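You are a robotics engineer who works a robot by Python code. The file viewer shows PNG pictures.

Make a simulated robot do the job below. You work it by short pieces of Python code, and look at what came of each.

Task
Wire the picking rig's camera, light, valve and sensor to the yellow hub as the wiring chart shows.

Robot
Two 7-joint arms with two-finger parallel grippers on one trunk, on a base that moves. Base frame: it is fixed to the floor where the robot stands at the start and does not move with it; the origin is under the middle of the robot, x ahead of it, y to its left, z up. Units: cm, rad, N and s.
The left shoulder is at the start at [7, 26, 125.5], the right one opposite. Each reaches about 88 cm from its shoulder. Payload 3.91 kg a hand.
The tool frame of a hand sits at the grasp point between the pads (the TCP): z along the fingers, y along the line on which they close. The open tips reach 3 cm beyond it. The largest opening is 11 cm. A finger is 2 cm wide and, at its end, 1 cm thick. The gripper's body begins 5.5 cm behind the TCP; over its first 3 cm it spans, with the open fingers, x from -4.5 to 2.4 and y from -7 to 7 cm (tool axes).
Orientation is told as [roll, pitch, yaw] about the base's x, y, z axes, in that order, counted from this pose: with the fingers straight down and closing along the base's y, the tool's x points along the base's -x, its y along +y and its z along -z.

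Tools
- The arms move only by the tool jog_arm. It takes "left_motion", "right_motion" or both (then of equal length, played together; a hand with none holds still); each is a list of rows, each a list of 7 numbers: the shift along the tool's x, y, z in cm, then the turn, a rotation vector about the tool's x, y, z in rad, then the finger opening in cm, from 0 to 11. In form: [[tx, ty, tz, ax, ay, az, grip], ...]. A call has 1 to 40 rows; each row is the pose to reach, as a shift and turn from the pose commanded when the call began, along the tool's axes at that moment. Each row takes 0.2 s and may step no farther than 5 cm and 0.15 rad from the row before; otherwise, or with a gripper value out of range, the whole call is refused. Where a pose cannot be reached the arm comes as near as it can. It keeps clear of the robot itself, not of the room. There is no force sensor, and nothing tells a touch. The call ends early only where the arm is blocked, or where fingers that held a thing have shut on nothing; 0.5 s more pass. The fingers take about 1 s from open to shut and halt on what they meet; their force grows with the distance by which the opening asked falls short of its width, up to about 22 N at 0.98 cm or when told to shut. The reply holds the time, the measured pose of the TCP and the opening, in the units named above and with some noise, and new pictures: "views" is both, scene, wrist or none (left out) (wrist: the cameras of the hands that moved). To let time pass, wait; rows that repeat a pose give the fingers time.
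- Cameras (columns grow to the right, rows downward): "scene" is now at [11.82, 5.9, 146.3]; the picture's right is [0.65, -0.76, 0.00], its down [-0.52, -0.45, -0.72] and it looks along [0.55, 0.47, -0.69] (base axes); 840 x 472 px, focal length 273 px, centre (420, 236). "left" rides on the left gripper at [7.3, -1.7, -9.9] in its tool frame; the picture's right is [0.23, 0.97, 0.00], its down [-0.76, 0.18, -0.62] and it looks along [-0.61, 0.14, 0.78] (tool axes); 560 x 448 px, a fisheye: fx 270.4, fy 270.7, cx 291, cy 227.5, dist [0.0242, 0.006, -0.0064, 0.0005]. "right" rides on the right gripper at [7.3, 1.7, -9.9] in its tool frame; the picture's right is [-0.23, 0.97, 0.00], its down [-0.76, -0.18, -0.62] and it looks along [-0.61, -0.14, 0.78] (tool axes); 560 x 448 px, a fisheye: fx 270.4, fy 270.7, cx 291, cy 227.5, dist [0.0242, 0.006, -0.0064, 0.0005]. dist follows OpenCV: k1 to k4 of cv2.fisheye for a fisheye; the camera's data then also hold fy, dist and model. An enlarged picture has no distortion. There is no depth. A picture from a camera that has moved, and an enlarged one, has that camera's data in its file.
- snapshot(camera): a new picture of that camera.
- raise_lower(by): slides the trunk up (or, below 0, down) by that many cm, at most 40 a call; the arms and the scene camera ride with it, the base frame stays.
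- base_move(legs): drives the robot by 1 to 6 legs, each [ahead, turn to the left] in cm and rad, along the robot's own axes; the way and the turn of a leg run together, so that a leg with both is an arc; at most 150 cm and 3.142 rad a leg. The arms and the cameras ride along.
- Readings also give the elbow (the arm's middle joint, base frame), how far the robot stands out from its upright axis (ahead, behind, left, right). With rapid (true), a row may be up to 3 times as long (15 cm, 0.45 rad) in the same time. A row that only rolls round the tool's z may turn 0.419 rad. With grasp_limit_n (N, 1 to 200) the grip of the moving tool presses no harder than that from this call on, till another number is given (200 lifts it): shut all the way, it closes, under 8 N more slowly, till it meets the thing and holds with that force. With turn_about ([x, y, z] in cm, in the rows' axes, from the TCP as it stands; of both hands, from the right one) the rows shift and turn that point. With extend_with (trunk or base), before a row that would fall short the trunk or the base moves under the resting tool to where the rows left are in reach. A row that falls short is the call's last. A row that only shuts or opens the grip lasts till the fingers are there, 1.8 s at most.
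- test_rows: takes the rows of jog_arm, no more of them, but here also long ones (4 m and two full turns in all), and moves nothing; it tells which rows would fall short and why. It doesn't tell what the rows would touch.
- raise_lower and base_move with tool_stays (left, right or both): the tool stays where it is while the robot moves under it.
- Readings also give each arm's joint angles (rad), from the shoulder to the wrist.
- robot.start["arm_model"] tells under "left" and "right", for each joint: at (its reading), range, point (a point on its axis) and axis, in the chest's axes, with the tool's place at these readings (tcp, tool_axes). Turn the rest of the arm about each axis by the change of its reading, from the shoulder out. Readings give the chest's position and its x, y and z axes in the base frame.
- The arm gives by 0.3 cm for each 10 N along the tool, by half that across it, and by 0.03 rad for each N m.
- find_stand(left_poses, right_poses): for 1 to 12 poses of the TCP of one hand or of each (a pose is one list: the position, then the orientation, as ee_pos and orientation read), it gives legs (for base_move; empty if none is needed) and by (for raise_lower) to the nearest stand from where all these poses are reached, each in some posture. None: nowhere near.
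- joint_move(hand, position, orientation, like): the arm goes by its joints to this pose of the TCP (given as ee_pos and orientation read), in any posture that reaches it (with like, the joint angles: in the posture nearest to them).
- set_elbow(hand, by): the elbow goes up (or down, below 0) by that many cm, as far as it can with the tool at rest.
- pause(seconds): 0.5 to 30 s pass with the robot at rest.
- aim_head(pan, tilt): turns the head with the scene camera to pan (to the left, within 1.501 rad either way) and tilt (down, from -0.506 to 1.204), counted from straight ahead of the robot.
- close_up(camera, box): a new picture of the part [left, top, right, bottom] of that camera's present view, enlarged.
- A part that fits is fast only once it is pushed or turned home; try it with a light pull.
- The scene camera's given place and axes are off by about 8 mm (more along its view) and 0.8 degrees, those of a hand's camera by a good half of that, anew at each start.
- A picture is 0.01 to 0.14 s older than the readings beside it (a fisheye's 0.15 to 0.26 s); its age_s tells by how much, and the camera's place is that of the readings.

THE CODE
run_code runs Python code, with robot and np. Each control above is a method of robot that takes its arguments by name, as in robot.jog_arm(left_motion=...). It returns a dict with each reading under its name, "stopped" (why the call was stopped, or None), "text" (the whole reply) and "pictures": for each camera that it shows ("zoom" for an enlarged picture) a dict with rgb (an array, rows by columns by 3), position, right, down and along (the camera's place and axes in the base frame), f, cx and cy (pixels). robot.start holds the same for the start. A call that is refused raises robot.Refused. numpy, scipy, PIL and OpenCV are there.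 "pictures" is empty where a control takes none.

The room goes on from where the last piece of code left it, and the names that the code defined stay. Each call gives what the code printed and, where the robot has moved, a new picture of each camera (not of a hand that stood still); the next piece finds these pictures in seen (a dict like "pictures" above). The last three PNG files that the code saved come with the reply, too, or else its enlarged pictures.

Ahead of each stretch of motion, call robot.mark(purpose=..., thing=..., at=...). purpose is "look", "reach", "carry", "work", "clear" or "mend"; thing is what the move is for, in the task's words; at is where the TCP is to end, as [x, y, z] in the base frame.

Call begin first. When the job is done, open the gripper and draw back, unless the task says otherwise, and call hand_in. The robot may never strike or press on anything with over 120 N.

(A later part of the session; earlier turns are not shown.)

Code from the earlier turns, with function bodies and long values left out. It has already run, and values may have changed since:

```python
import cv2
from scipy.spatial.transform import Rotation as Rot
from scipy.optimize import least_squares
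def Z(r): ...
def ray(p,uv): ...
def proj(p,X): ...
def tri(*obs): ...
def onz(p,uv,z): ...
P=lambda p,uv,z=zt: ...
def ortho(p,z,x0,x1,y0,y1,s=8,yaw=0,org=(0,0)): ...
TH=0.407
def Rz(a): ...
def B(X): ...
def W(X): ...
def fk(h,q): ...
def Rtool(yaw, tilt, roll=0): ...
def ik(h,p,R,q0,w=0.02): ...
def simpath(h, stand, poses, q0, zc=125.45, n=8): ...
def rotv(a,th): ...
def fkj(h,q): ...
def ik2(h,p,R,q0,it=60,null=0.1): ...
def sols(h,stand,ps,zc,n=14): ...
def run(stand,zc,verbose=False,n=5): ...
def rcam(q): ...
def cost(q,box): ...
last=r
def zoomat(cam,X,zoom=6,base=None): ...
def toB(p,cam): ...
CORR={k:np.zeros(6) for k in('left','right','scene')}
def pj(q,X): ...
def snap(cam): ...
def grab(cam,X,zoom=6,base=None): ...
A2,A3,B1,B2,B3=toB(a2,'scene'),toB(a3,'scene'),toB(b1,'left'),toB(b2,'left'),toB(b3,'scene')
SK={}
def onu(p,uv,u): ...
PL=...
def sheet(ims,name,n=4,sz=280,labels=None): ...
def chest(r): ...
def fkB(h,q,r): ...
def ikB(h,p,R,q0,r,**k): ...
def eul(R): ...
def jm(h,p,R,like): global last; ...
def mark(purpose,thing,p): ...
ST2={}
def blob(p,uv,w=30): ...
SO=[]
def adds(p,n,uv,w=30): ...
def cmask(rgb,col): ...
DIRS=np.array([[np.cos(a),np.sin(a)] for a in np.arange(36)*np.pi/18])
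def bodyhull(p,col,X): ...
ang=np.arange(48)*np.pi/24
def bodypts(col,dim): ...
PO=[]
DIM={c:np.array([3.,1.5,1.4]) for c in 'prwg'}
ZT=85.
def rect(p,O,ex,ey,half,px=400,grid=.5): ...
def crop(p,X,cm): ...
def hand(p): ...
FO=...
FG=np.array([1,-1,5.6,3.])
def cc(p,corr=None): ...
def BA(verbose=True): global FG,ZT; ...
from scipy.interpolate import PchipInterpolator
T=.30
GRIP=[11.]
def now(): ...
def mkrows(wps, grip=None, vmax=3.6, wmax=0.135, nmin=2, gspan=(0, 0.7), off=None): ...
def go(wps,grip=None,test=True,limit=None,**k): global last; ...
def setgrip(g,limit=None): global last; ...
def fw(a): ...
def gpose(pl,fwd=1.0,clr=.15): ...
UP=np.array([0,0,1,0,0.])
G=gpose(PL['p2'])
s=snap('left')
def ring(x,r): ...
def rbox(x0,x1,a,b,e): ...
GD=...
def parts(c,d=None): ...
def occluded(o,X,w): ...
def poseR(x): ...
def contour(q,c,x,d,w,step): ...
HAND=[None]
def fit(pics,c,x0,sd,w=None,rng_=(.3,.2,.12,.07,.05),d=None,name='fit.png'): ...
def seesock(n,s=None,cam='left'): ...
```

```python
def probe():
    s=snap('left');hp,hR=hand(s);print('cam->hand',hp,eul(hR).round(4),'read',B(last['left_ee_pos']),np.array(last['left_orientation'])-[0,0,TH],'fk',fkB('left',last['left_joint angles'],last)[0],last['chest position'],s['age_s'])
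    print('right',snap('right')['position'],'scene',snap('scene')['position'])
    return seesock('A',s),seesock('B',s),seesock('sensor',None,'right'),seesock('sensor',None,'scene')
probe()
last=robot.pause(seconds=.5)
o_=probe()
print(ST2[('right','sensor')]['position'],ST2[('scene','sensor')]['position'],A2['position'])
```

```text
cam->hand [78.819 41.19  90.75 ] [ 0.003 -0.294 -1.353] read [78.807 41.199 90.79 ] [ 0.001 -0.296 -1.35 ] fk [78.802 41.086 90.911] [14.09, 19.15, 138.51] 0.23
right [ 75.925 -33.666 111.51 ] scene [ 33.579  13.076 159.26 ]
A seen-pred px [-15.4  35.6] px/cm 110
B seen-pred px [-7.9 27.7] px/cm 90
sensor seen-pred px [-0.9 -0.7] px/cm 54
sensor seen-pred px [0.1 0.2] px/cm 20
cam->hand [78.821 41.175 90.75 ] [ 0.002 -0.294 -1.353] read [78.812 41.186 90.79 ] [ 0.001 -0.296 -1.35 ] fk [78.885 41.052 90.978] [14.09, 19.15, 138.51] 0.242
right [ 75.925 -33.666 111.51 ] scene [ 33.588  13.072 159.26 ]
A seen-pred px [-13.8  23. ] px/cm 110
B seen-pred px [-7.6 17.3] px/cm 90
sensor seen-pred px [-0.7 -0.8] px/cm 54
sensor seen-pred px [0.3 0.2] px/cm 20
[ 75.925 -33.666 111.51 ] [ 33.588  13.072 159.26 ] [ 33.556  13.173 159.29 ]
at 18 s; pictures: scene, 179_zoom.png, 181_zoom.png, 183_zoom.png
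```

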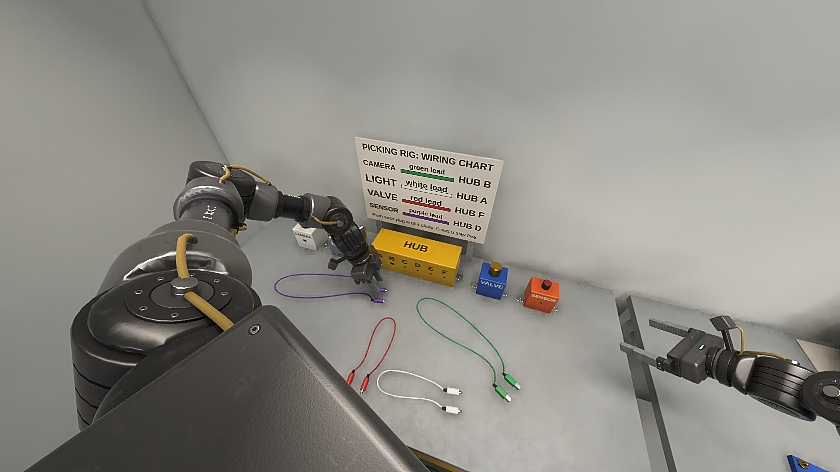

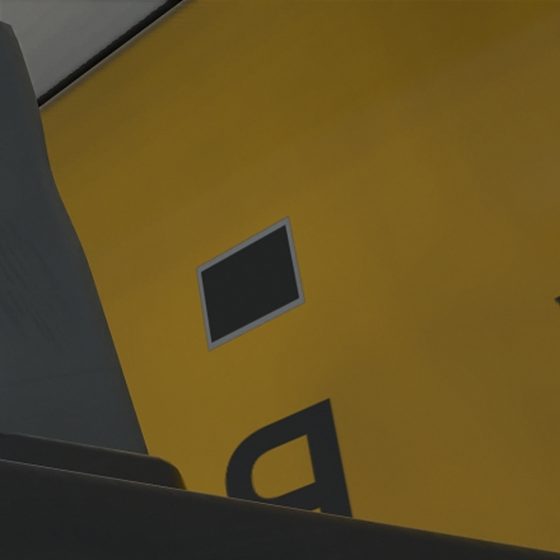

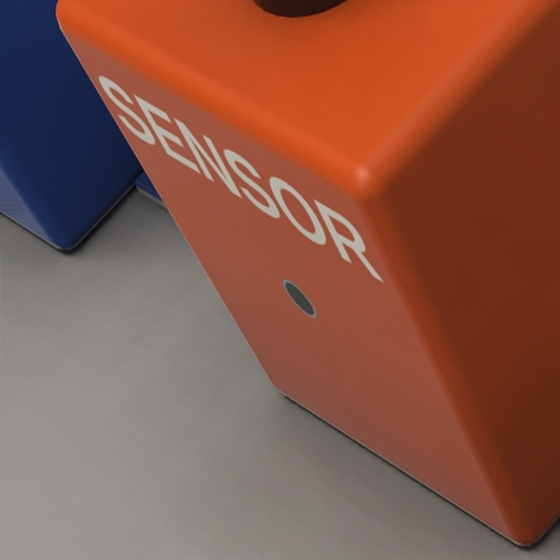

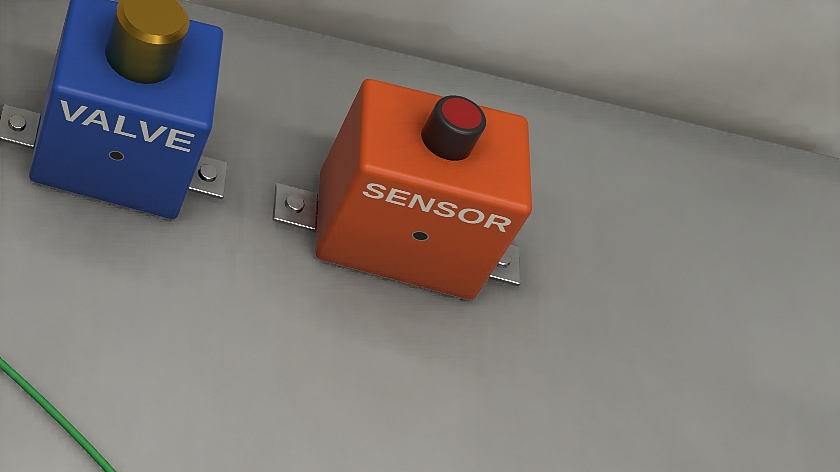

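```python
SO+=list(o_[:2]);s=snap('left')
for n in('p1','p2'):
    X=[PL[n][0],PL[n][1],ZT+.7];g=grab('left',X,6,s)
    xx=fit([g],'p',X+[PL[n][2]],np.array([1,1,1,.3,.01,1e-3]),3.2,name=None);print(PL[n])
    PO.append((g,n,(pj(cc(g),bodypts('p',GD['p'][:3]*.98)@poseR(xx).T+xx[:3])@DIRS.T).max(0)))
key=lambda p:(p['cam'],)+tuple(np.round(p['position'],2))
LOOSE={key(ST2[('left','A')]):5}
def BA(verbose=True):
    global ZT,FG,PE
    sk=list(SK);pl=list(PL);cams=['left','right','scene'];gs=sorted({key(o[0]) for o in SO+PO})
    x0=np.r_[np.concatenate([CORR[c] for c in cams]),np.concatenate([SK[n] for n in sk]),np.concatenate([PL[n] for n in pl]),np.concatenate([DIM[c] for c in 'prwg']),np.zeros(6*len(gs)),FG,ZT]
    def unp(x):
        i=21;co={c:x[7*k:7*k+7] for k,c in enumerate(cams)}
        s={n:x[i+3*k:i+3*k+3] for k,n in enumerate(sk)};i+=3*len(sk)
        p={n:x[i+3*k:i+3*k+3] for k,n in enumerate(pl)};i+=3*len(pl)
        d={n:x[i+3*k:i+3*k+3] for k,n in enumerate('prwg')};i+=12
        return co,s,p,d,{g:x[i+6*k:i+6*k+6] for k,g in enumerate(gs)},x[-5:-1],x[-1]
    KS={id(o[0]):key(o[0]) for o in SO+PO}
    def f(x,rep=False):
        co,s,pp,d,pe,fg,zt=unp(x);out=[];ca={}
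        def cq(p):
            k=KS[id(p)]
            if k not in ca: ca[k]=cc(p,{p['cam']:co[p['cam']]+np.r_[pe[k],0]})
            return dict(ca[k],f=p['f']*(1+co[p['cam']][6]),cx=p['cx'],cy=p['cy'])
        for p,n,uv in SO:
            q=cq(p);e=pj(q,s[n])[0]-uv;sg=np.hypot(.4,.007*q['f']/((s[n]-q['position'])@q['along']));out.append(e/sg)
            if rep and abs(e).max()>.8: print(p['cam'][0],n,e.round(1),end='; ')
        for p,n,h in PO:
            c=n[0];z=zt+(d[c][2] if c=='g' else d[c][1])/2
            if c=='w': z=zt+.8
            X=bodypts(c,d[c])@rotv([0,0,1],pp[n][2]).T+[pp[n][0],pp[n][1],z]
            e=(pj(cq(p),X)@DIRS.T).max(0)-h;out.append(e*dict(w=.02,g=.06).get(c,.15))
        for p,(sx,sy),uv in FO:
            hp,hR=hand(p);e=pj(cc(p,co),hp+hR@[fg[0 if sx>0 else 1],sy*fg[2],fg[3]])[0]-uv;out.append(e/3)
            if rep==2: print('F',e.round(1),end='; ')
        for c in cams: out.append(co[c]/np.array([.3,.3,.6,.006,.006,.006,.004])/(2 if c=='scene' else 1))
        for g in gs: out.append(pe[g]/np.array([.05,.05,.05,.001,.001,.001])/LOOSE.get(g,1))
        out.append([(d[c][2]-d[c][1]) for c in'prw']);out.append((fg-[1,-1,5.6,3])/[.06,.06,.08,.06])
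        return np.concatenate(out)
    r=least_squares(f,x0,loss='soft_l1',f_scale=2,x_scale='jac',max_nfev=15)
    co,s,p,d,PE,FG,ZT=unp(r.x);CORR.update(co);SK.update(s);PL.update(p);DIM.update(d)
    f(r.x,2 if verbose else 1);print();sd=np.sqrt(np.diag(np.linalg.pinv(r.jac.T@r.jac)))
    for D_ in((CORR,SK,PL,DIM,PE) if verbose else (CORR,SK,PE)):
        for k,v in D_.items(): print(k if isinstance(k,str) else (k[0],np.round(k[1:])),v.round(4 if D_ is CORR or D_ is PE else 3).tolist())
    print('ZT',ZT,sd[-1],'sd left',sd[:7],'FG',FG)
BA()
```

```text
fit [75.028 39.279 85.726 -1.346  0.004 -0.   ] sd [0.006 0.06  0.065 0.005 0.008 0.001] n 134 med 0.32
[74.943 39.473 -1.352]
fit [79.015 40.153 85.666 -1.346  0.007 -0.   ] sd [0.023 0.057 0.067 0.004 0.008 0.001] n 140 med 0.38
[78.909 40.394 -1.348]
F [ 1.9 -0.7]; F [0.6 0.9]; F [-0.4 -0.5]; F [-2.   0.2]; F [-1.4  1. ]; F [0.1 1.9]; F [0.5 1. ]; F [ 1.4 -3.1]; 
left [0.053, -0.041, -0.8203, -0.0019, 0.0017, -0.013, 0.0002]
right [0.366, -0.1677, -0.207, -0.0078, -0.0072, 0.0037, 0.0045]
scene [-0.1387, -0.5165, -0.754, -0.0026, 0.0186, 0.003, -0.0012]
A [87.604, 43.91, 89.526]
B [87.579, 39.413, 89.525]
C [87.528, 34.895, 89.528]
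D [87.492, 30.389, 89.536]
E [87.458, 25.882, 89.538]
F [87.424, 21.377, 89.549]
camera [87.792, 73.626, 89.595]
light [87.693, 58.657, 89.553]
valve [87.332, 6.588, 89.529]
sensor [87.217, -8.465, 89.529]
p1 [75.045, 39.25, -1.352]
p2 [79.007, 40.156, -1.349]
r1 [51.722, 32.701, -3.098]
r2 [51.512, 36.766, -3.097]
w1 [53.003, 10.371, -1.426]
w2 [56.965, 11.034, -1.429]
g1 [60.401, -0.127, -2.109]
g2 [63.88, -2.145, -2.106]
p [2.767, 1.36, 1.36]
r [2.759, 1.348, 1.348]
w [3.261, 0.964, 0.964]
g [2.667, 1.202, 1.508]
('left', array([ 63.,  37., 140.])) [-0.025, -0.0018, 0.0012, 0.0, -0.0004, -0.0001]
('left', array([ 74.,  54., 108.])) [-0.1173, 0.112, 0.089, -0.0011, 0.0049, 0.0038]
('left', array([75., 50., 98.])) [0.015, 0.0051, -0.0627, -0.0001, 0.0002, -0.0003]
('right', array([ 45.,   8., 147.])) [-0.0266, -0.016, 0.0182, 0.0002, -0.0011, 0.0002]
('right', array([ 76., -34., 112.])) [0.0135, -0.0178, 0.0164, -0.0002, 0.0007, 0.0002]
('scene', array([ 34.,  13., 159.])) [-0.0026, -0.0009, -0.0046, -0.0001, 0.0001, -0.0]
('scene', array([ 34.,  13., 159.])) [0.0017, -0.0024, 0.0033, 0.0001, 0.0, 0.0]
ZT 85.05055127382876 0.08985031120749931 sd left [0.036 0.06  0.134 0.002 0.002 0.001 0.002] FG [ 1.01  -0.978  5.653  3.009]
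at 18 s; pictures: 186_zoom.png, 188_zoom.png
```

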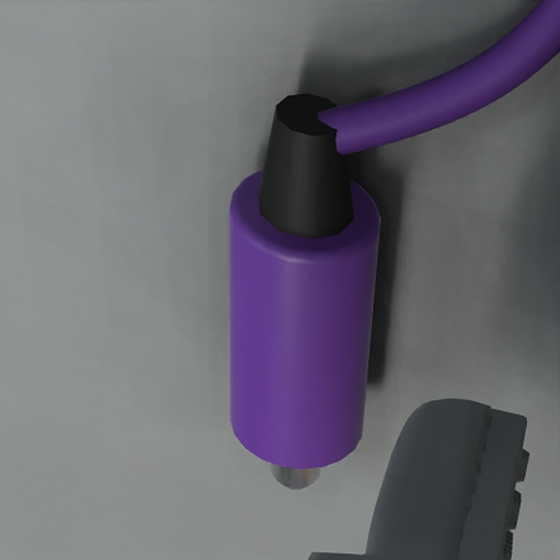

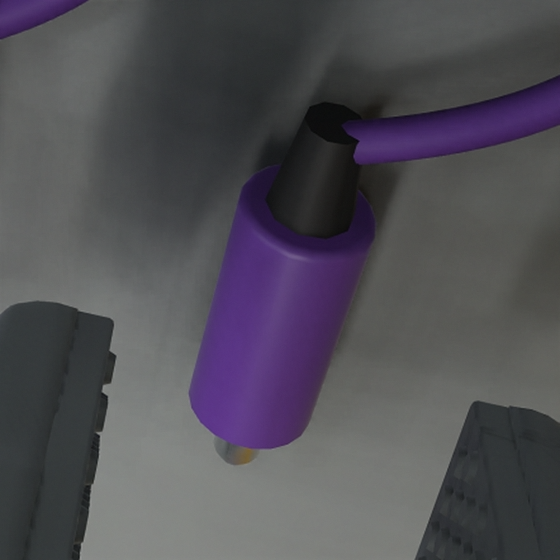

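```python
def mkrows(wps,grip=None,vmax=3.6,wmax=.135,nmin=2,gspan=(0,.7),tail=(.1,.01)):
    p0,Rc,x0=now();Wp=[np.r_[w,np.zeros(6-len(w))] for w in wps]
    x0[3]+=2*np.pi*np.round((Wp[0][3]-x0[3])/2/np.pi)
    Wp=np.array([x0]+Wp);d=np.diff(Wp,axis=0)
    seg=np.maximum(np.maximum(np.linalg.norm(d[:,:3],axis=1)/vmax,np.linalg.norm(d[:,3:],axis=1)/wmax),1e-3)
    t=np.r_[0,np.cumsum(seg)];sp=PchipInterpolator(t,Wp);g1=GRIP[0] if grip is None else grip
    tt=np.linspace(0,t[-1],600);dd=np.diff(sp(tt),axis=0)
    al=np.r_[0,np.cumsum(np.maximum(np.linalg.norm(dd[:,:3],axis=1)/vmax,np.linalg.norm(dd[:,3:],axis=1)/wmax)+1e-9)]
    n=nmin
    while True:
        k=np.arange(n);v=np.minimum(1,np.minimum(k+1,n-k)/3.);v=np.r_[v,tail]
        if v.sum()>=al[-1]: break
        n+=1
    s=np.cumsum(v)/v.sum();rows=[]
    for i,x in enumerate(sp(np.interp(s*al[-1],al,tt))):
        gs=np.clip(((i+1)/n-gspan[0])/(gspan[1]-gspan[0]),0,1)
        rows.append([float(a) for a in np.r_[Rc.T@(x[:3]-p0),Rot.from_matrix(Rc.T@Rtool(x[3],x[4],x[5])).as_rotvec(),GRIP[0]+(g1-GRIP[0])*gs]])
    return rows,Wp[-1]
G=gpose(PL['p2'],clr=.17);print(G)
go([G],vmax=1.5)
x_open=fit([grab('left',[*PL['p2'][:2],85.75],5)],'p',[*PL['p2'][:2],85.73,PL['p2'][2]],np.array([1,1,1,.3,.01,1e-3]),3.2,name='f0.png')
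setgrip(0)
x=fit([grab('left',x_open[:3],6),grab('right',x_open[:3],6)],'p',x_open,np.array([1,1,1,.3,.1,1e-3]),last['left_gripper_width'])
```

```text
[78.787 41.131 88.393 -1.349  0.3  ]
6 rows; stop: None at [78.829 41.07  88.553 -1.344  0.297  0.001] err [ 0.042 -0.061  0.16   0.005 -0.003  0.001] w 3.22 q [ 0.99  1.19 -1.68  1.53 -0.67  0.    0.88] el [ 62.  60. 129.] t 19.9
fit [79.087 40.136 85.658 -1.349  0.009  0.   ] sd [0.026 0.062 0.061 0.005 0.008 0.001] n 135 med 0.42
grip 1.28 None [78.797 41.101 88.515 -1.346  0.3    0.003]
fit [78.972 40.134 85.767 -1.358  0.001 -0.   ] sd [0.007 0.017 0.01  0.005 0.008 0.001] n 201 med 0.58
at 21 s; pictures: scene, left, f0.png, fit.png
```

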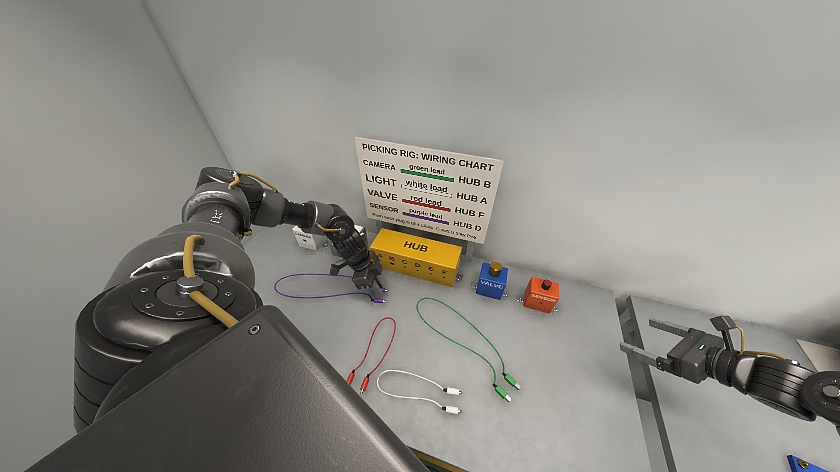

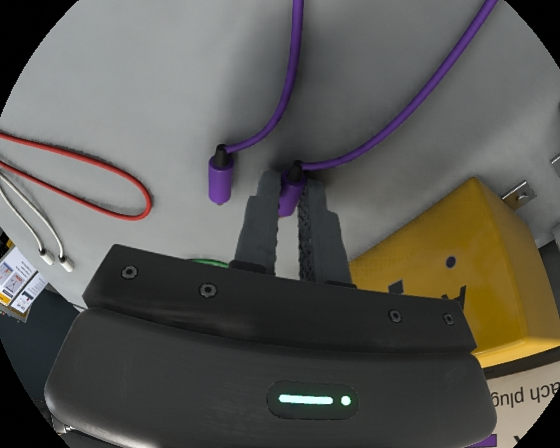

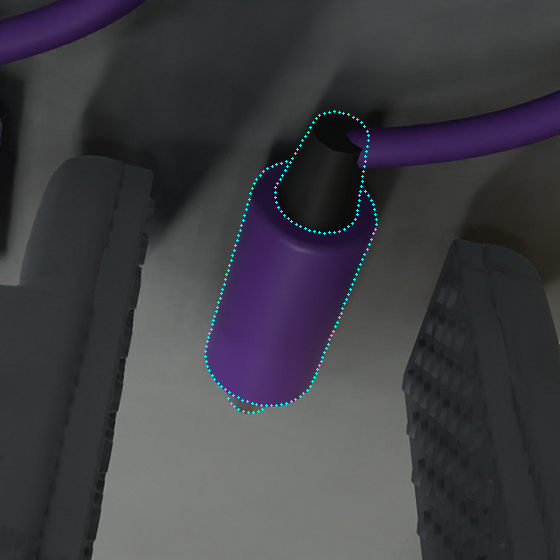

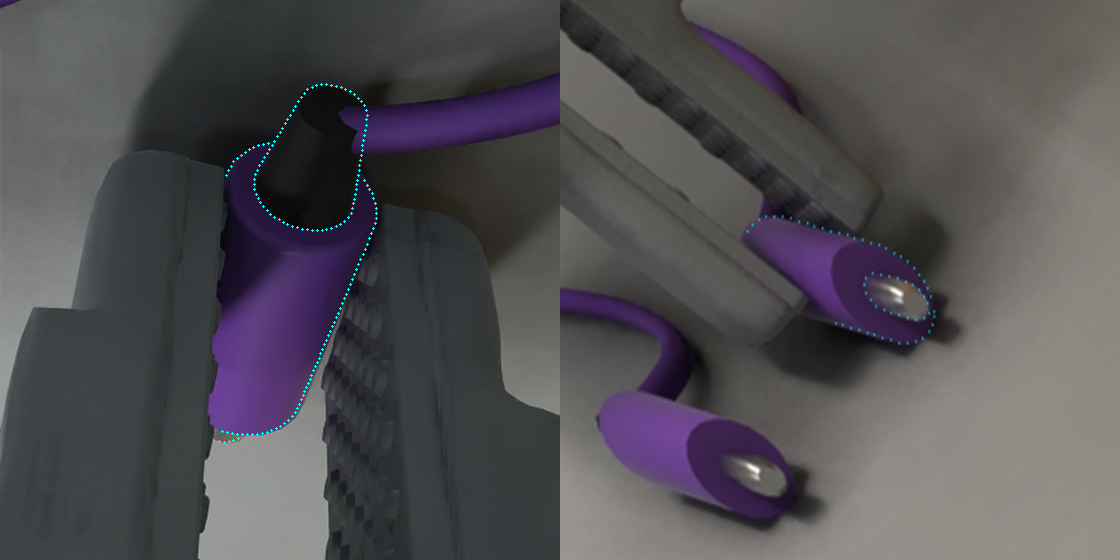

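```python
IH={}
def sethold(x,c):
    p,R,_=now();IH.update(t=R.T@(x[:3]-p),R=R.T@poseR(x),c=c);print('in hand',IH['t'],IH['R'][:,0])
def held():
    p,R,_=now();e=Rot.from_matrix(R@IH['R']).as_euler('xyz');return np.r_[p+R@IH['t'],e[2],-e[1],e[0]]
FY=-.007
def spose(S,gap):
    # hand pose with the plug body's front 'gap' cm before the socket face
    L=GD[IH['c']][0];R=poseR([0,0,0,FY,0,0])@IH['R'].T;p=np.array(S)-fw(FY)*(gap+L/2)-R@IH['t'];e=eul(R);return np.r_[p,e[2],-e[1],e[0]]
sethold(x,'p');ih0=dict(IH)
tg=spose(SK['D'],2.0);x0=now()[2]
mark('carry','purple lead, first plug to hub D',spose(SK['D'],0)[:3])
go([x0+[0,-.5,4,.15,0,0],tg+[-1.5,1,.7,-.1,0,0],tg])
def check(n,cams=('left','right'),sd=np.array([.3,.3,.3,.03,.08,1e-3]),sock=True):
    xh=held();tip=xh[:3]+fw(xh[3])*1.2
    pics=[g for g in (grab(c_,tip,5 if c_=='left' else 6) for c_ in cams) if g]
    x=fit(pics,IH['c'],xh,sd,last['left_gripper_width']);print('fit-held',(x-xh).round(3))
    d=GD[IH['c']];ax=poseR(x)[:,0];print('tip-sock',(x[:3]+ax*(d[0]/2+d[6])-SK[n]).round(3),'front-sock',(x[:3]+ax*d[0]/2-SK[n]).round(3))
    return x,pics
x,pics=check('D')
```

```text
in hand [-0.126 -0.054  2.916] [-0.956 -0.013  0.294]
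15 rows; stop: None at [83.193 30.558 92.312  0.005  0.295  0.001] err [ 0.079  0.105  0.027 -0.001 -0.003 -0.002] w 1.28 q [ 1.08  0.93 -1.55  1.66 -1.03 -0.57  2.56] el [ 68.  51. 127.] t 24.0
fit [84.136 30.507 89.609 -0.006 -0.009 -0.002] sd [0.009 0.01  0.008 0.007 0.005 0.001] n 228 med 0.66
fit-held [-0.025 -0.003  0.05   0.003 -0.005 -0.   ]
tip-sock [-1.006  0.105  0.053] front-sock [-1.956  0.111  0.062]
at 24 s; pictures: scene, left, fit.png
```

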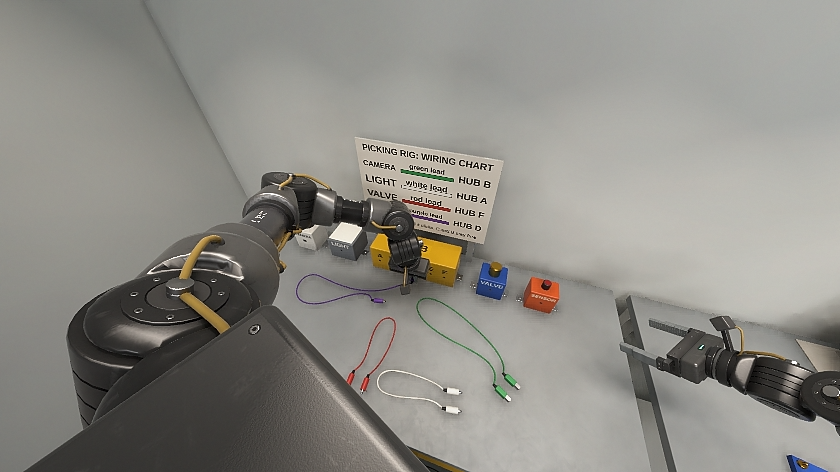

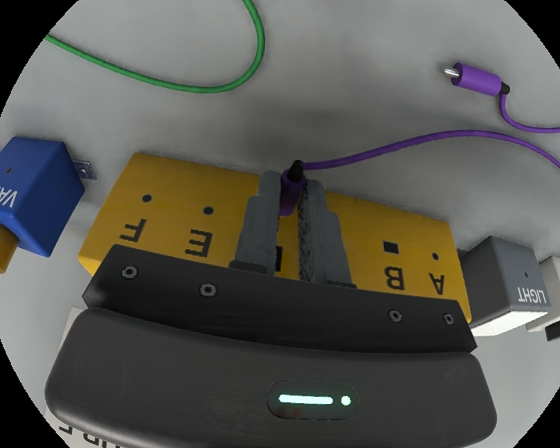

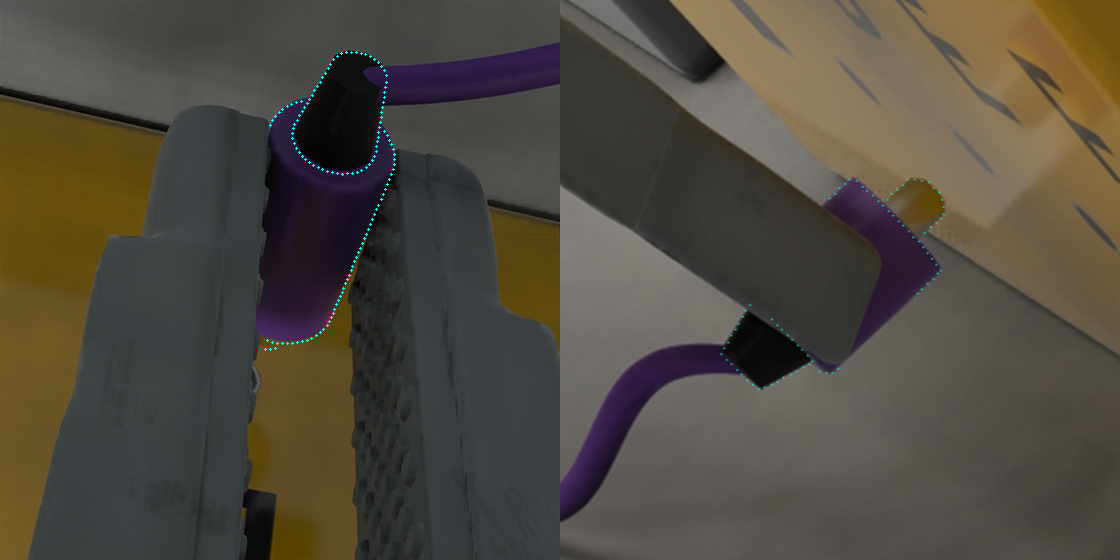

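```python
s=snap('left');ob=[seesock(n,s) for n in('A','B','E','F','light','valve')]
SO+=ob;BA(False)
x,pics=check('D')
sheet([o[0]['rgb'] for o in ob],'a.png',3)
```

```text
A seen-pred px [-5.1 -1.3] px/cm 80
B seen-pred px [-6.9 -0.6] px/cm 82
E seen-pred px [-12.1   0.1] px/cm 92
F seen-pred px [-13.7   0.2] px/cm 96
light seen-pred px [-3.8 -4.3] px/cm 72
valve seen-pred px [-25.6   1.7] px/cm 121

left [0.0586, -0.0409, -0.81, -0.0019, 0.0016, -0.0127, 0.0003]
right [0.3677, -0.1716, -0.1996, -0.0078, -0.0075, 0.0036, 0.0047]
scene [-0.1382, -0.5151, -0.7591, -0.0026, 0.0186, 0.0028, -0.0013]
A [87.6, 43.911, 89.524]
B [87.582, 39.412, 89.52]
C [87.527, 34.894, 89.523]
D [87.488, 30.386, 89.536]
E [87.45, 25.873, 89.547]
F [87.412, 21.373, 89.561]
camera [87.785, 73.634, 89.584]
light [87.694, 58.673, 89.524]
valve [87.332, 6.592, 89.534]
sensor [87.218, -8.466, 89.535]
('left', array([ 63.,  37., 140.])) [-0.0321, -0.0011, -0.0195, 0.0001, -0.0003, -0.0005]
('left', array([ 73.,  29., 100.])) [0.0799, 0.0016, 0.0407, -0.0, 0.0006, 0.0012]
('left', array([ 74.,  54., 108.])) [0.0091, 0.0935, 0.0895, -0.0021, 0.001, 0.0011]
('left', array([75., 50., 98.])) [0.0123, 0.0027, -0.0626, -0.0001, 0.0003, -0.0006]
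('right', array([ 45.,   8., 147.])) [-0.038, -0.0099, 0.015, 0.0001, -0.0006, 0.0001]
('right', array([ 76., -34., 112.])) [0.0264, -0.0159, 0.0072, -0.0001, 0.0006, -0.0]
('scene', array([ 34.,  13., 159.])) [0.0006, 0.0022, -0.0041, -0.0001, 0.0, -0.0001]
('scene', array([ 34.,  13., 159.])) [-0.0012, -0.0045, 0.0029, 0.0002, -0.0, 0.0001]
ZT 85.04664839002828 0.07806883107909197 sd left [0.03  0.056 0.088 0.002 0.001 0.001 0.002] FG [ 1.014 -0.972  5.646  3.003]
fit [84.129 30.514 89.608 -0.005 -0.009 -0.002] sd [0.009 0.01  0.008 0.007 0.005 0.001] n 229 med 0.55
fit-held [-0.033  0.004  0.049  0.003 -0.006 -0.   ]
tip-sock [-1.009  0.116  0.05 ] front-sock [-1.959  0.121  0.059]
at 24 s; pictures: fit.png, a.png
```

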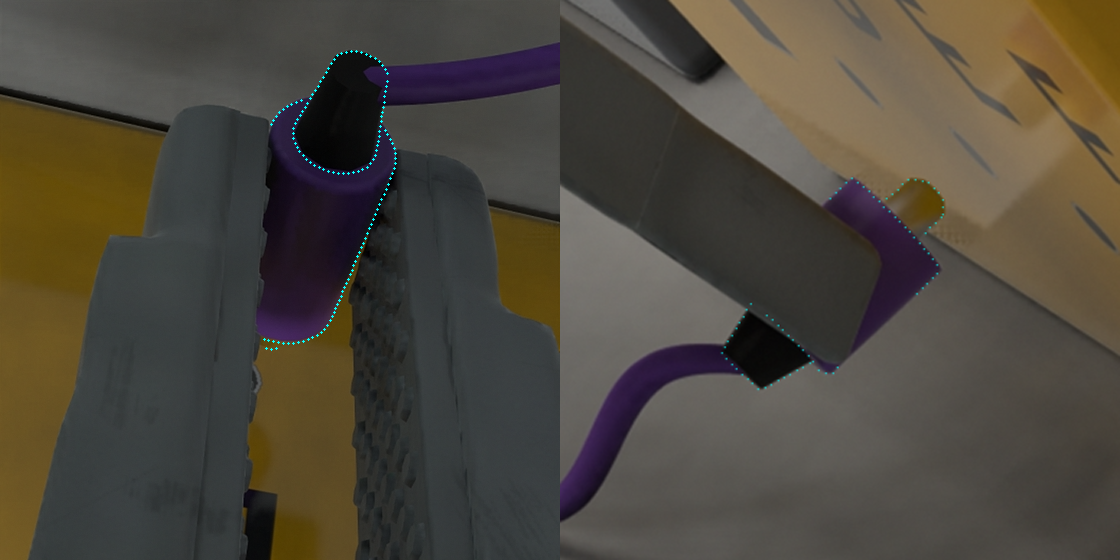

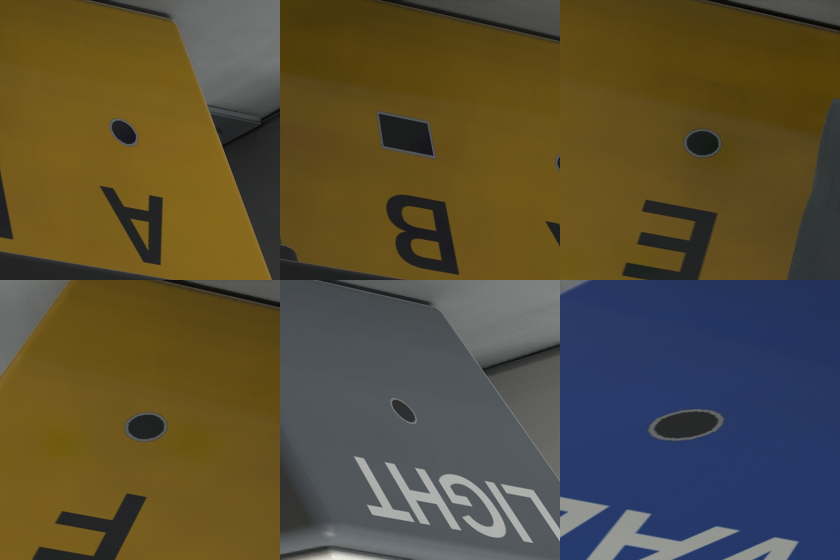

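```python
def cc(p,corr=None):
    x=corr[p['cam']] if corr else CORR[p['cam']]+np.r_[PE.get(key(p),np.zeros(6)),0]
    R=p['R']@Rot.from_rotvec(x[3:6]).as_matrix()
    q=dict(p);q.update(position=p['position']+p['R']@x[:3],right=R[:,0],down=R[:,1],along=R[:,2],R=R,f=p['f']*(1+x[6]));return q
USED=set()
def localize(cam='left',names=None,skip=()):
    s=snap(cam);HAND[0]=hand(snap('left'));ob=[];q=cc(s)
    for n in names or SK:
        if n in USED or n in skip: continue
        d=SK[n]-q['position'];dn=np.linalg.norm(d)
        if cam=='left' and (dn>55 or d[0]/dn<.25 or d@q['along']/dn<.5): continue
        if occluded(q['position'],SK[n]+np.array([[0,a,b] for a in(-.9,0,.9) for b in(-.7,0,.7)]),last['left_gripper_width']).any(): continue
        g=grab(cam,SK[n],6,s)
        if g is None: continue
        qq=cc(g);uv=pj(qq,SK[n])[0];sc=qq['f']/(d@qq['along'])
        c_=blob(g,uv,int(sc*(1.3 if n in('B','camera') else .85)))
        if c_ is not None and np.linalg.norm(c_-uv)<.5*sc: ob.append((g,n,c_,sc))
    def f(y): return np.r_[np.concatenate([(pj(cc(g,{cam:CORR[cam]+np.r_[y,0]}),SK[n])[0]-c_)/(.015*sc) for g,n,c_,sc in ob]+[[]]),y/[.08,.08,.08,.0012,.0012,.0012]]
    r=least_squares(f,np.zeros(6),loss='cauchy',f_scale=3);PE[key(s)]=r.x
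    print('loc',cam,[o[1] for o in ob],'shift',(s['R']@r.x[:3]).round(3),'rot',(s['R']@r.x[3:]).round(4),'res',r.fun[:-6].round(1));return [o[:3] for o in ob]
localize();localize('right',['valve','sensor','F'])
x,pics=check('D');sethold(x,'p')
go([spose(SK['D'],1.1)],vmax=.8)
localize();x,pics=check('D')
```

```text
loc left ['A', 'B', 'E', 'F', 'light', 'valve'] shift [ 0.022  0.081 -0.036] rot [0.002 0.    0.   ] res [-0.1 -0.   0.3 -0.2 -0.  -0.  -0.3  0.4 -0.   0.3  0.3 -0.4]
loc right ['valve', 'sensor', 'F'] shift [ 0.054 -0.044 -0.026] rot [-0. -0.  0.] res [ 1.  -0.  -0.2 -0.1 -0.6  0.2]
fit [84.199 30.63  89.516 -0.001 -0.011 -0.002] sd [0.009 0.014 0.008 0.009 0.005 0.001] n 209 med 0.51
fit-held [ 0.037  0.12  -0.043  0.007 -0.008 -0.   ]
tip-sock [-0.939  0.242 -0.046] front-sock [-1.889  0.243 -0.036]
in hand [-0.149  0.065  2.968] [-0.953 -0.006  0.301]
5 rows; stop: None at [83.864 30.307 92.238  0.003  0.305  0.006] err [-0.087 -0.024 -0.083  0.004 -0.001  0.003] w 1.28 q [ 1.08  0.92 -1.55  1.63 -1.03 -0.57  2.54] el [ 68.  51. 127.] t 25.7
loc left ['A', 'B', 'E', 'F', 'light', 'valve'] shift [0.048 0.161 0.159] rot [-0.002 -0.    -0.   ] res [ -1.5  -0.2  -1.3  -0.6   1.2   0.7   3.1   1.6   1.   -0.2  -1.  -13.1]
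fit [84.97  30.449 89.615  0.003 -0.002  0.003] sd [0.01  0.016 0.009 0.009 0.005 0.001] n 190 med 0.7
fit-held [ 0.073  0.057  0.163  0.005 -0.001  0.   ]
tip-sock [-0.168  0.07   0.075] front-sock [-1.118  0.067  0.076]
at 26 s; pictures: scene, left, fit.png
```

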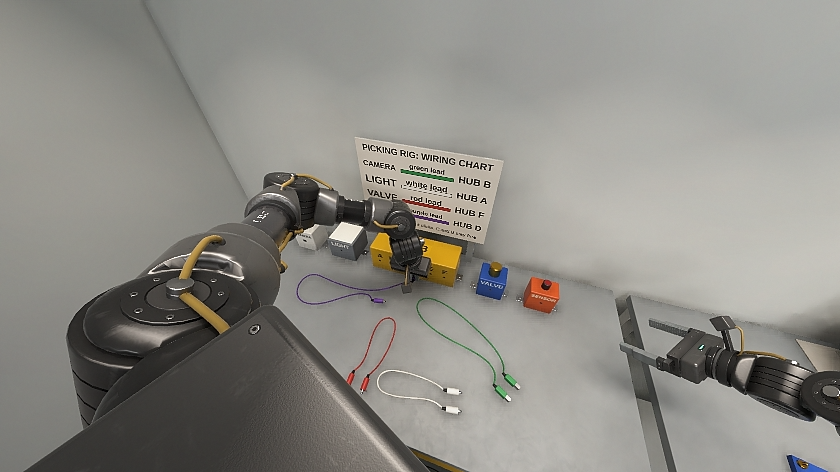

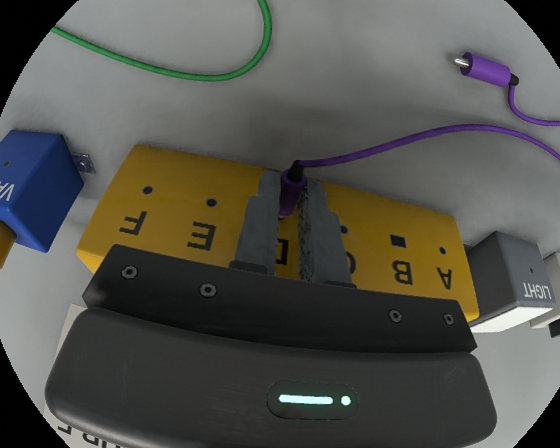

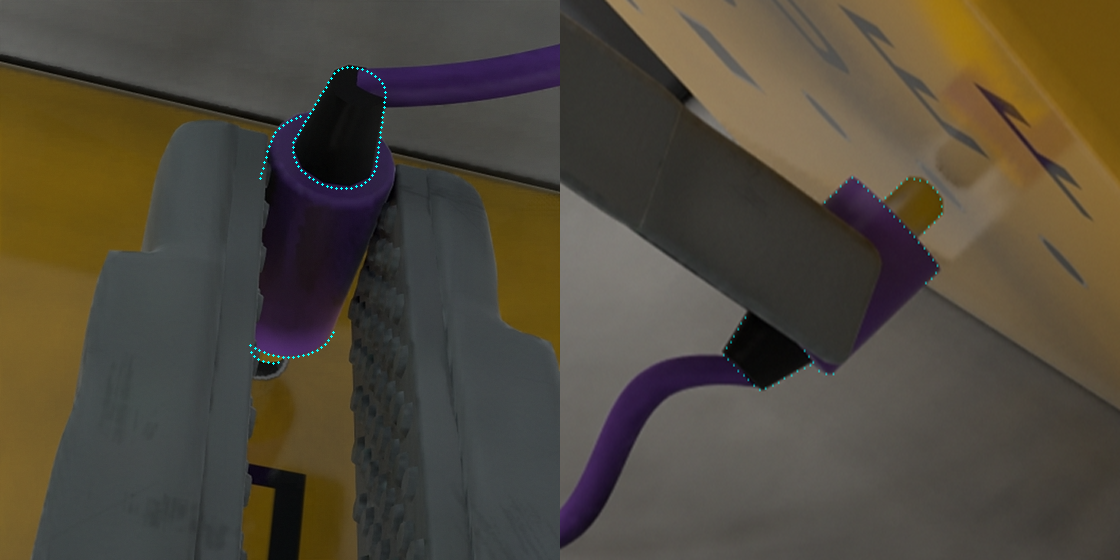

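```python
def rel(ds,grip=None):
    global last
    p0,Rc,x0=now();rows=[]
    for i,d in enumerate(ds):
        g=GRIP[0] if grip is None else (grip[i] if hasattr(grip,'__len__') else grip)
        rows.append([float(a) for a in np.r_[Rc.T@np.array(d,float),0,0,0,g]])
    r=robot.jog_arm(left_motion=rows);last=r;GRIP[0]=rows[-1][6]
    print('rel',r['stopped'],'moved',(now()[2]-x0).round(3),'w',r['left_gripper_width'],'t',r['time_s']);return r
def push(n,x,over=.3):
    d=GD[IH['c']];ax=poseR(x)[:,0];e=SK[n]-(x[:3]+ax*(d[0]/2+d[6]));a=fw(FY);lat=e-a*(e@a);D=e@a+d[6]+over
    mark('work',f'push the plug home in {n}',now()[0]+a*D)
    return rel([a*D*s_+lat*min(1,(i+1)/2) for i,s_ in enumerate([.06,.18,.36,.56,.75,.9,1.])])
def handtrue():
    s=snap('left');a=cc(s);b=cc(s,CORR);hp,hR=hand(s);dR=a['R']@b['R'].T;return a['position']+dR@(hp-b['position']),dR@hR
_occ=occluded
def occluded(o,X,w):
    if HAND[0] is not HT[0]: HT[0]=HAND[0]=handtrue()
    return _occ(o,X,w)
HT=[None]
sethold(x,'p');push('D',x)
localize(skip=('valve',));x,pics=check('D')
```

```text
in hand [-0.268  0.123  2.835] [-0.953 -0.001  0.302]
rel None moved [ 0.759 -0.076  0.031 -0.002 -0.016  0.003] w 1.28 t 27.4
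loc left ['A', 'B', 'E', 'F', 'light'] shift [0.036 0.118 0.015] rot [-0.001 -0.     0.003] res [-0.5 -0.2 -0.  -0.1 -0.1  0.   0.3  0.7  0.5 -0.2]
fit [85.68  30.379 89.513 -0.006  0.024  0.005] sd [0.01  0.01  0.008 0.007 0.005 0.001] n 222 med 0.9
fit-held [-0.009  0.001 -0.117 -0.007  0.041 -0.   ]
tip-sock [ 0.541 -0.02   0.033] front-sock [-0.409 -0.015  0.01 ]
at 27 s; pictures: scene, left, fit.png
```

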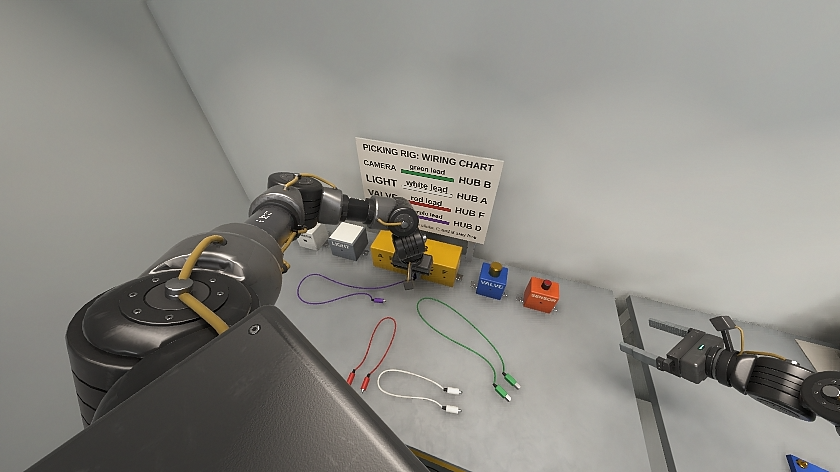

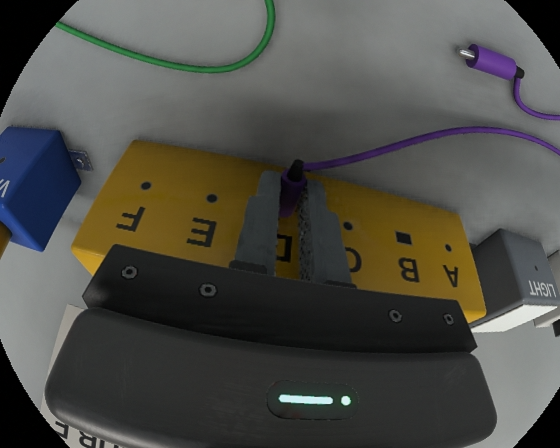

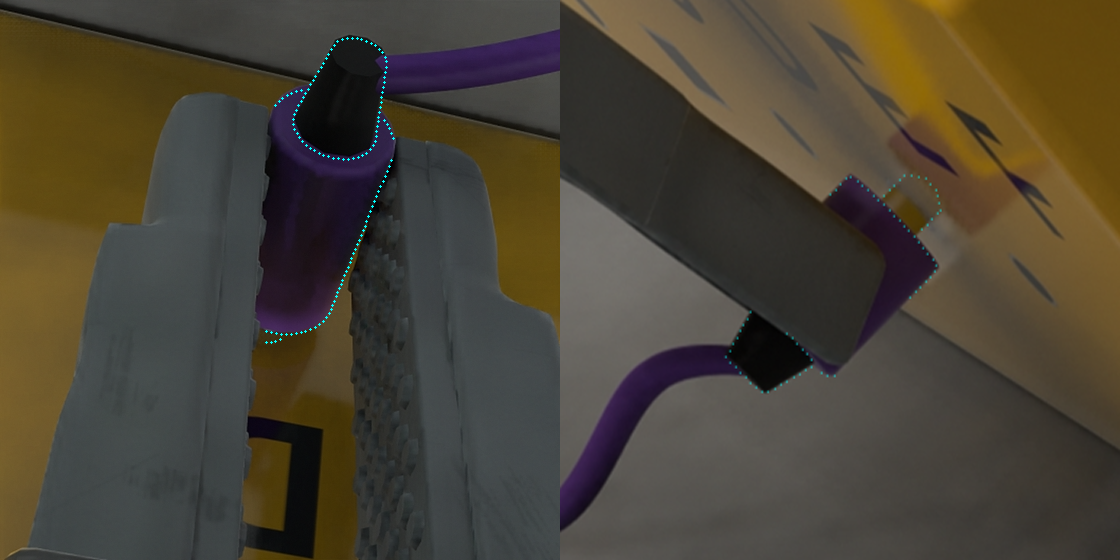

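```python
def inhand(x):
    p,R=handtrue();t=R.T@(x[:3]-p);a=R.T@poseR(x)[:,0]
    print('in-hand fwd %.3f lat %.3f drop %.3f pitch %.3f'%(-t[0]*np.cos(T)+t[2]*np.sin(T),t[1],t[0]*np.sin(T)+t[2]*np.cos(T),T-np.arcsin(a[2])),'hand true',p.round(3),eul(R).round(3))
inhand(x);print(last['left_joint angles'],last['chest position'])
a=fw(FY);rel([a*.15,a*.3,a*.4])
localize(skip=('valve',));x,pics=check('D');inhand(x);print(last['left_joint angles'],last['chest position'])
```

```text
in-hand fwd 1.055 lat -0.027 drop 2.760 pitch 0.034 hand true [84.654 30.378 92.284] [ 0.008 -0.289  0.003]
[1.086, 0.897, -1.543, 1.58, -1.04, -0.543, 2.513] [13.77, 19.18, 138.52]
rel None moved [ 0.314  0.094 -0.145 -0.002  0.006 -0.002] w 1.28 t 28.1
loc left ['A', 'B', 'E', 'F', 'light'] shift [0.129 0.162 0.139] rot [-0.003 -0.001 -0.003] res [  2.4   0.6   0.5   0.3  -1.5  -0.4   0.5   0.4  -1.1 -13.3]
fit [86.093 30.408 89.524 -0.013  0.033  0.003] sd [0.01  0.01  0.009 0.007 0.005 0.001] n 211 med 0.91
fit-held [ 0.075 -0.057  0.033 -0.011  0.044 -0.   ]
tip-sock [ 0.953 -0.008  0.065] front-sock [0.004 0.004 0.034]
in-hand fwd 1.027 lat -0.032 drop 2.738 pitch 0.037 hand true [85.077 30.433 92.267] [ 0.003 -0.296 -0.004]
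[1.086, 0.897, -1.543, 1.567, -1.03, -0.539, 2.496] [13.78, 19.16, 138.52]
at 28 s; pictures: scene, left, fit.png
```

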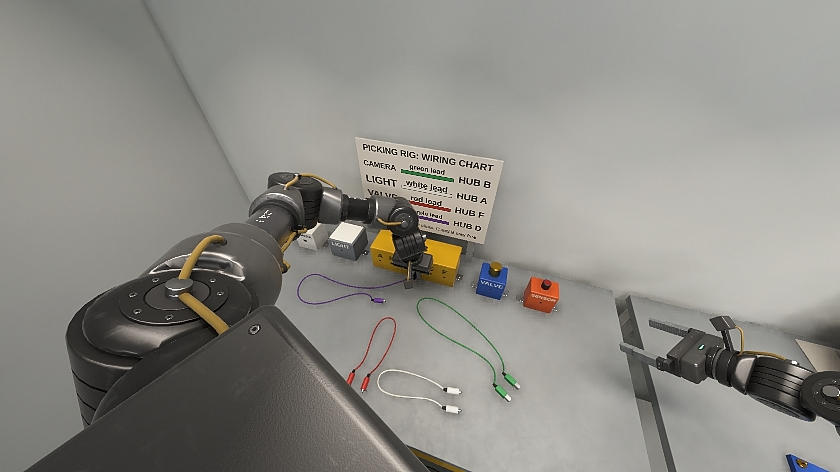

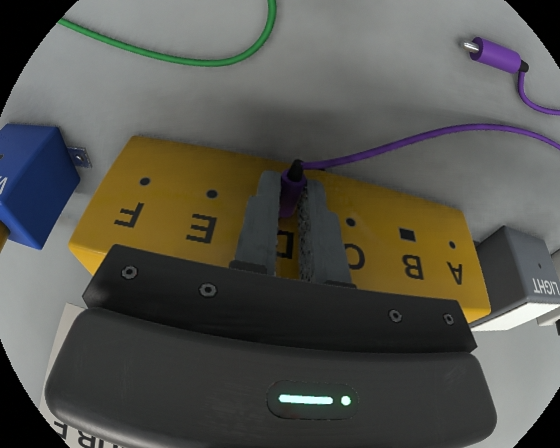

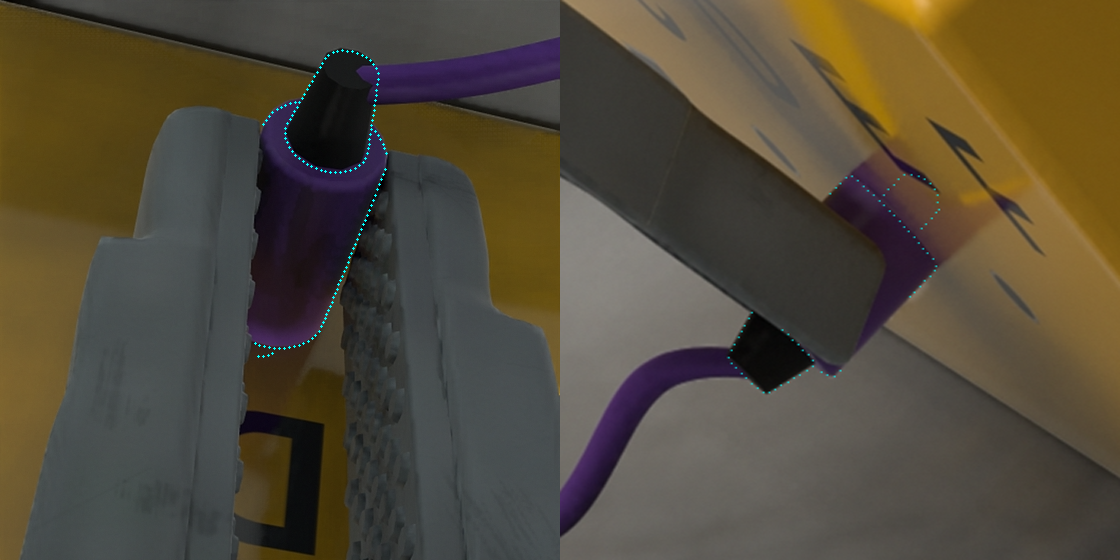

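```python
mark('work','light pull on the purple plug in hub D',now()[0]-a*.1)
rel([-a*.35,-a*.7,-a*.9,-a*1.0])
localize(skip=('valve','light'));x,pics=check('D');inhand(x);print(last['left_joint angles'],last['chest position'])
xp1=fit([grab('left',[*PL['p1'][:2],85.75],4),grab('right',[*PL['p1'][:2],85.75]),grab('scene',[*PL['p1'][:2],85.75])],'p',[*PL['p1'][:2],85.75,PL['p1'][2]],np.array([1,1,.05,.3,.01,1e-3]),None,rng_=(.6,.4,.3,.2,.12,.07),name='f0.png')
```

```text
rel None moved [ 0.102 -0.217  0.059  0.005  0.018 -0.002] w 1.28 t 29.1
loc left ['A', 'B', 'E', 'F'] shift [-0.011  0.263  0.031] rot [ 0.001 -0.     0.001] res [ 0.1  0.2  0.   0.  -0.2 -0.2  0.3  0.1]
fit [86.203 30.343 89.607  0.002  0.035  0.002] sd [0.01  0.011 0.009 0.007 0.005 0.001] n 183 med 0.57
fit-held [ 0.035  0.094  0.037 -0.002  0.028 -0.   ]
tip-sock [ 1.063 -0.039  0.153] front-sock [ 0.114 -0.041  0.12 ]
in-hand fwd 1.139 lat -0.059 drop 2.626 pitch 0.021 hand true [85.027 30.382 92.217] [ 0.005 -0.314  0.004]
[1.079, 0.908, -1.541, 1.599, -1.021, -0.571, 2.513] [14.04, 19.15, 138.54]
fit [75.036 39.103 85.864 -1.349  0.013 -0.   ] sd [0.003 0.015 0.015 0.003 0.005 0.001] n 391 med 1.16
at 29 s; pictures: scene, fit.png, f0.png
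```

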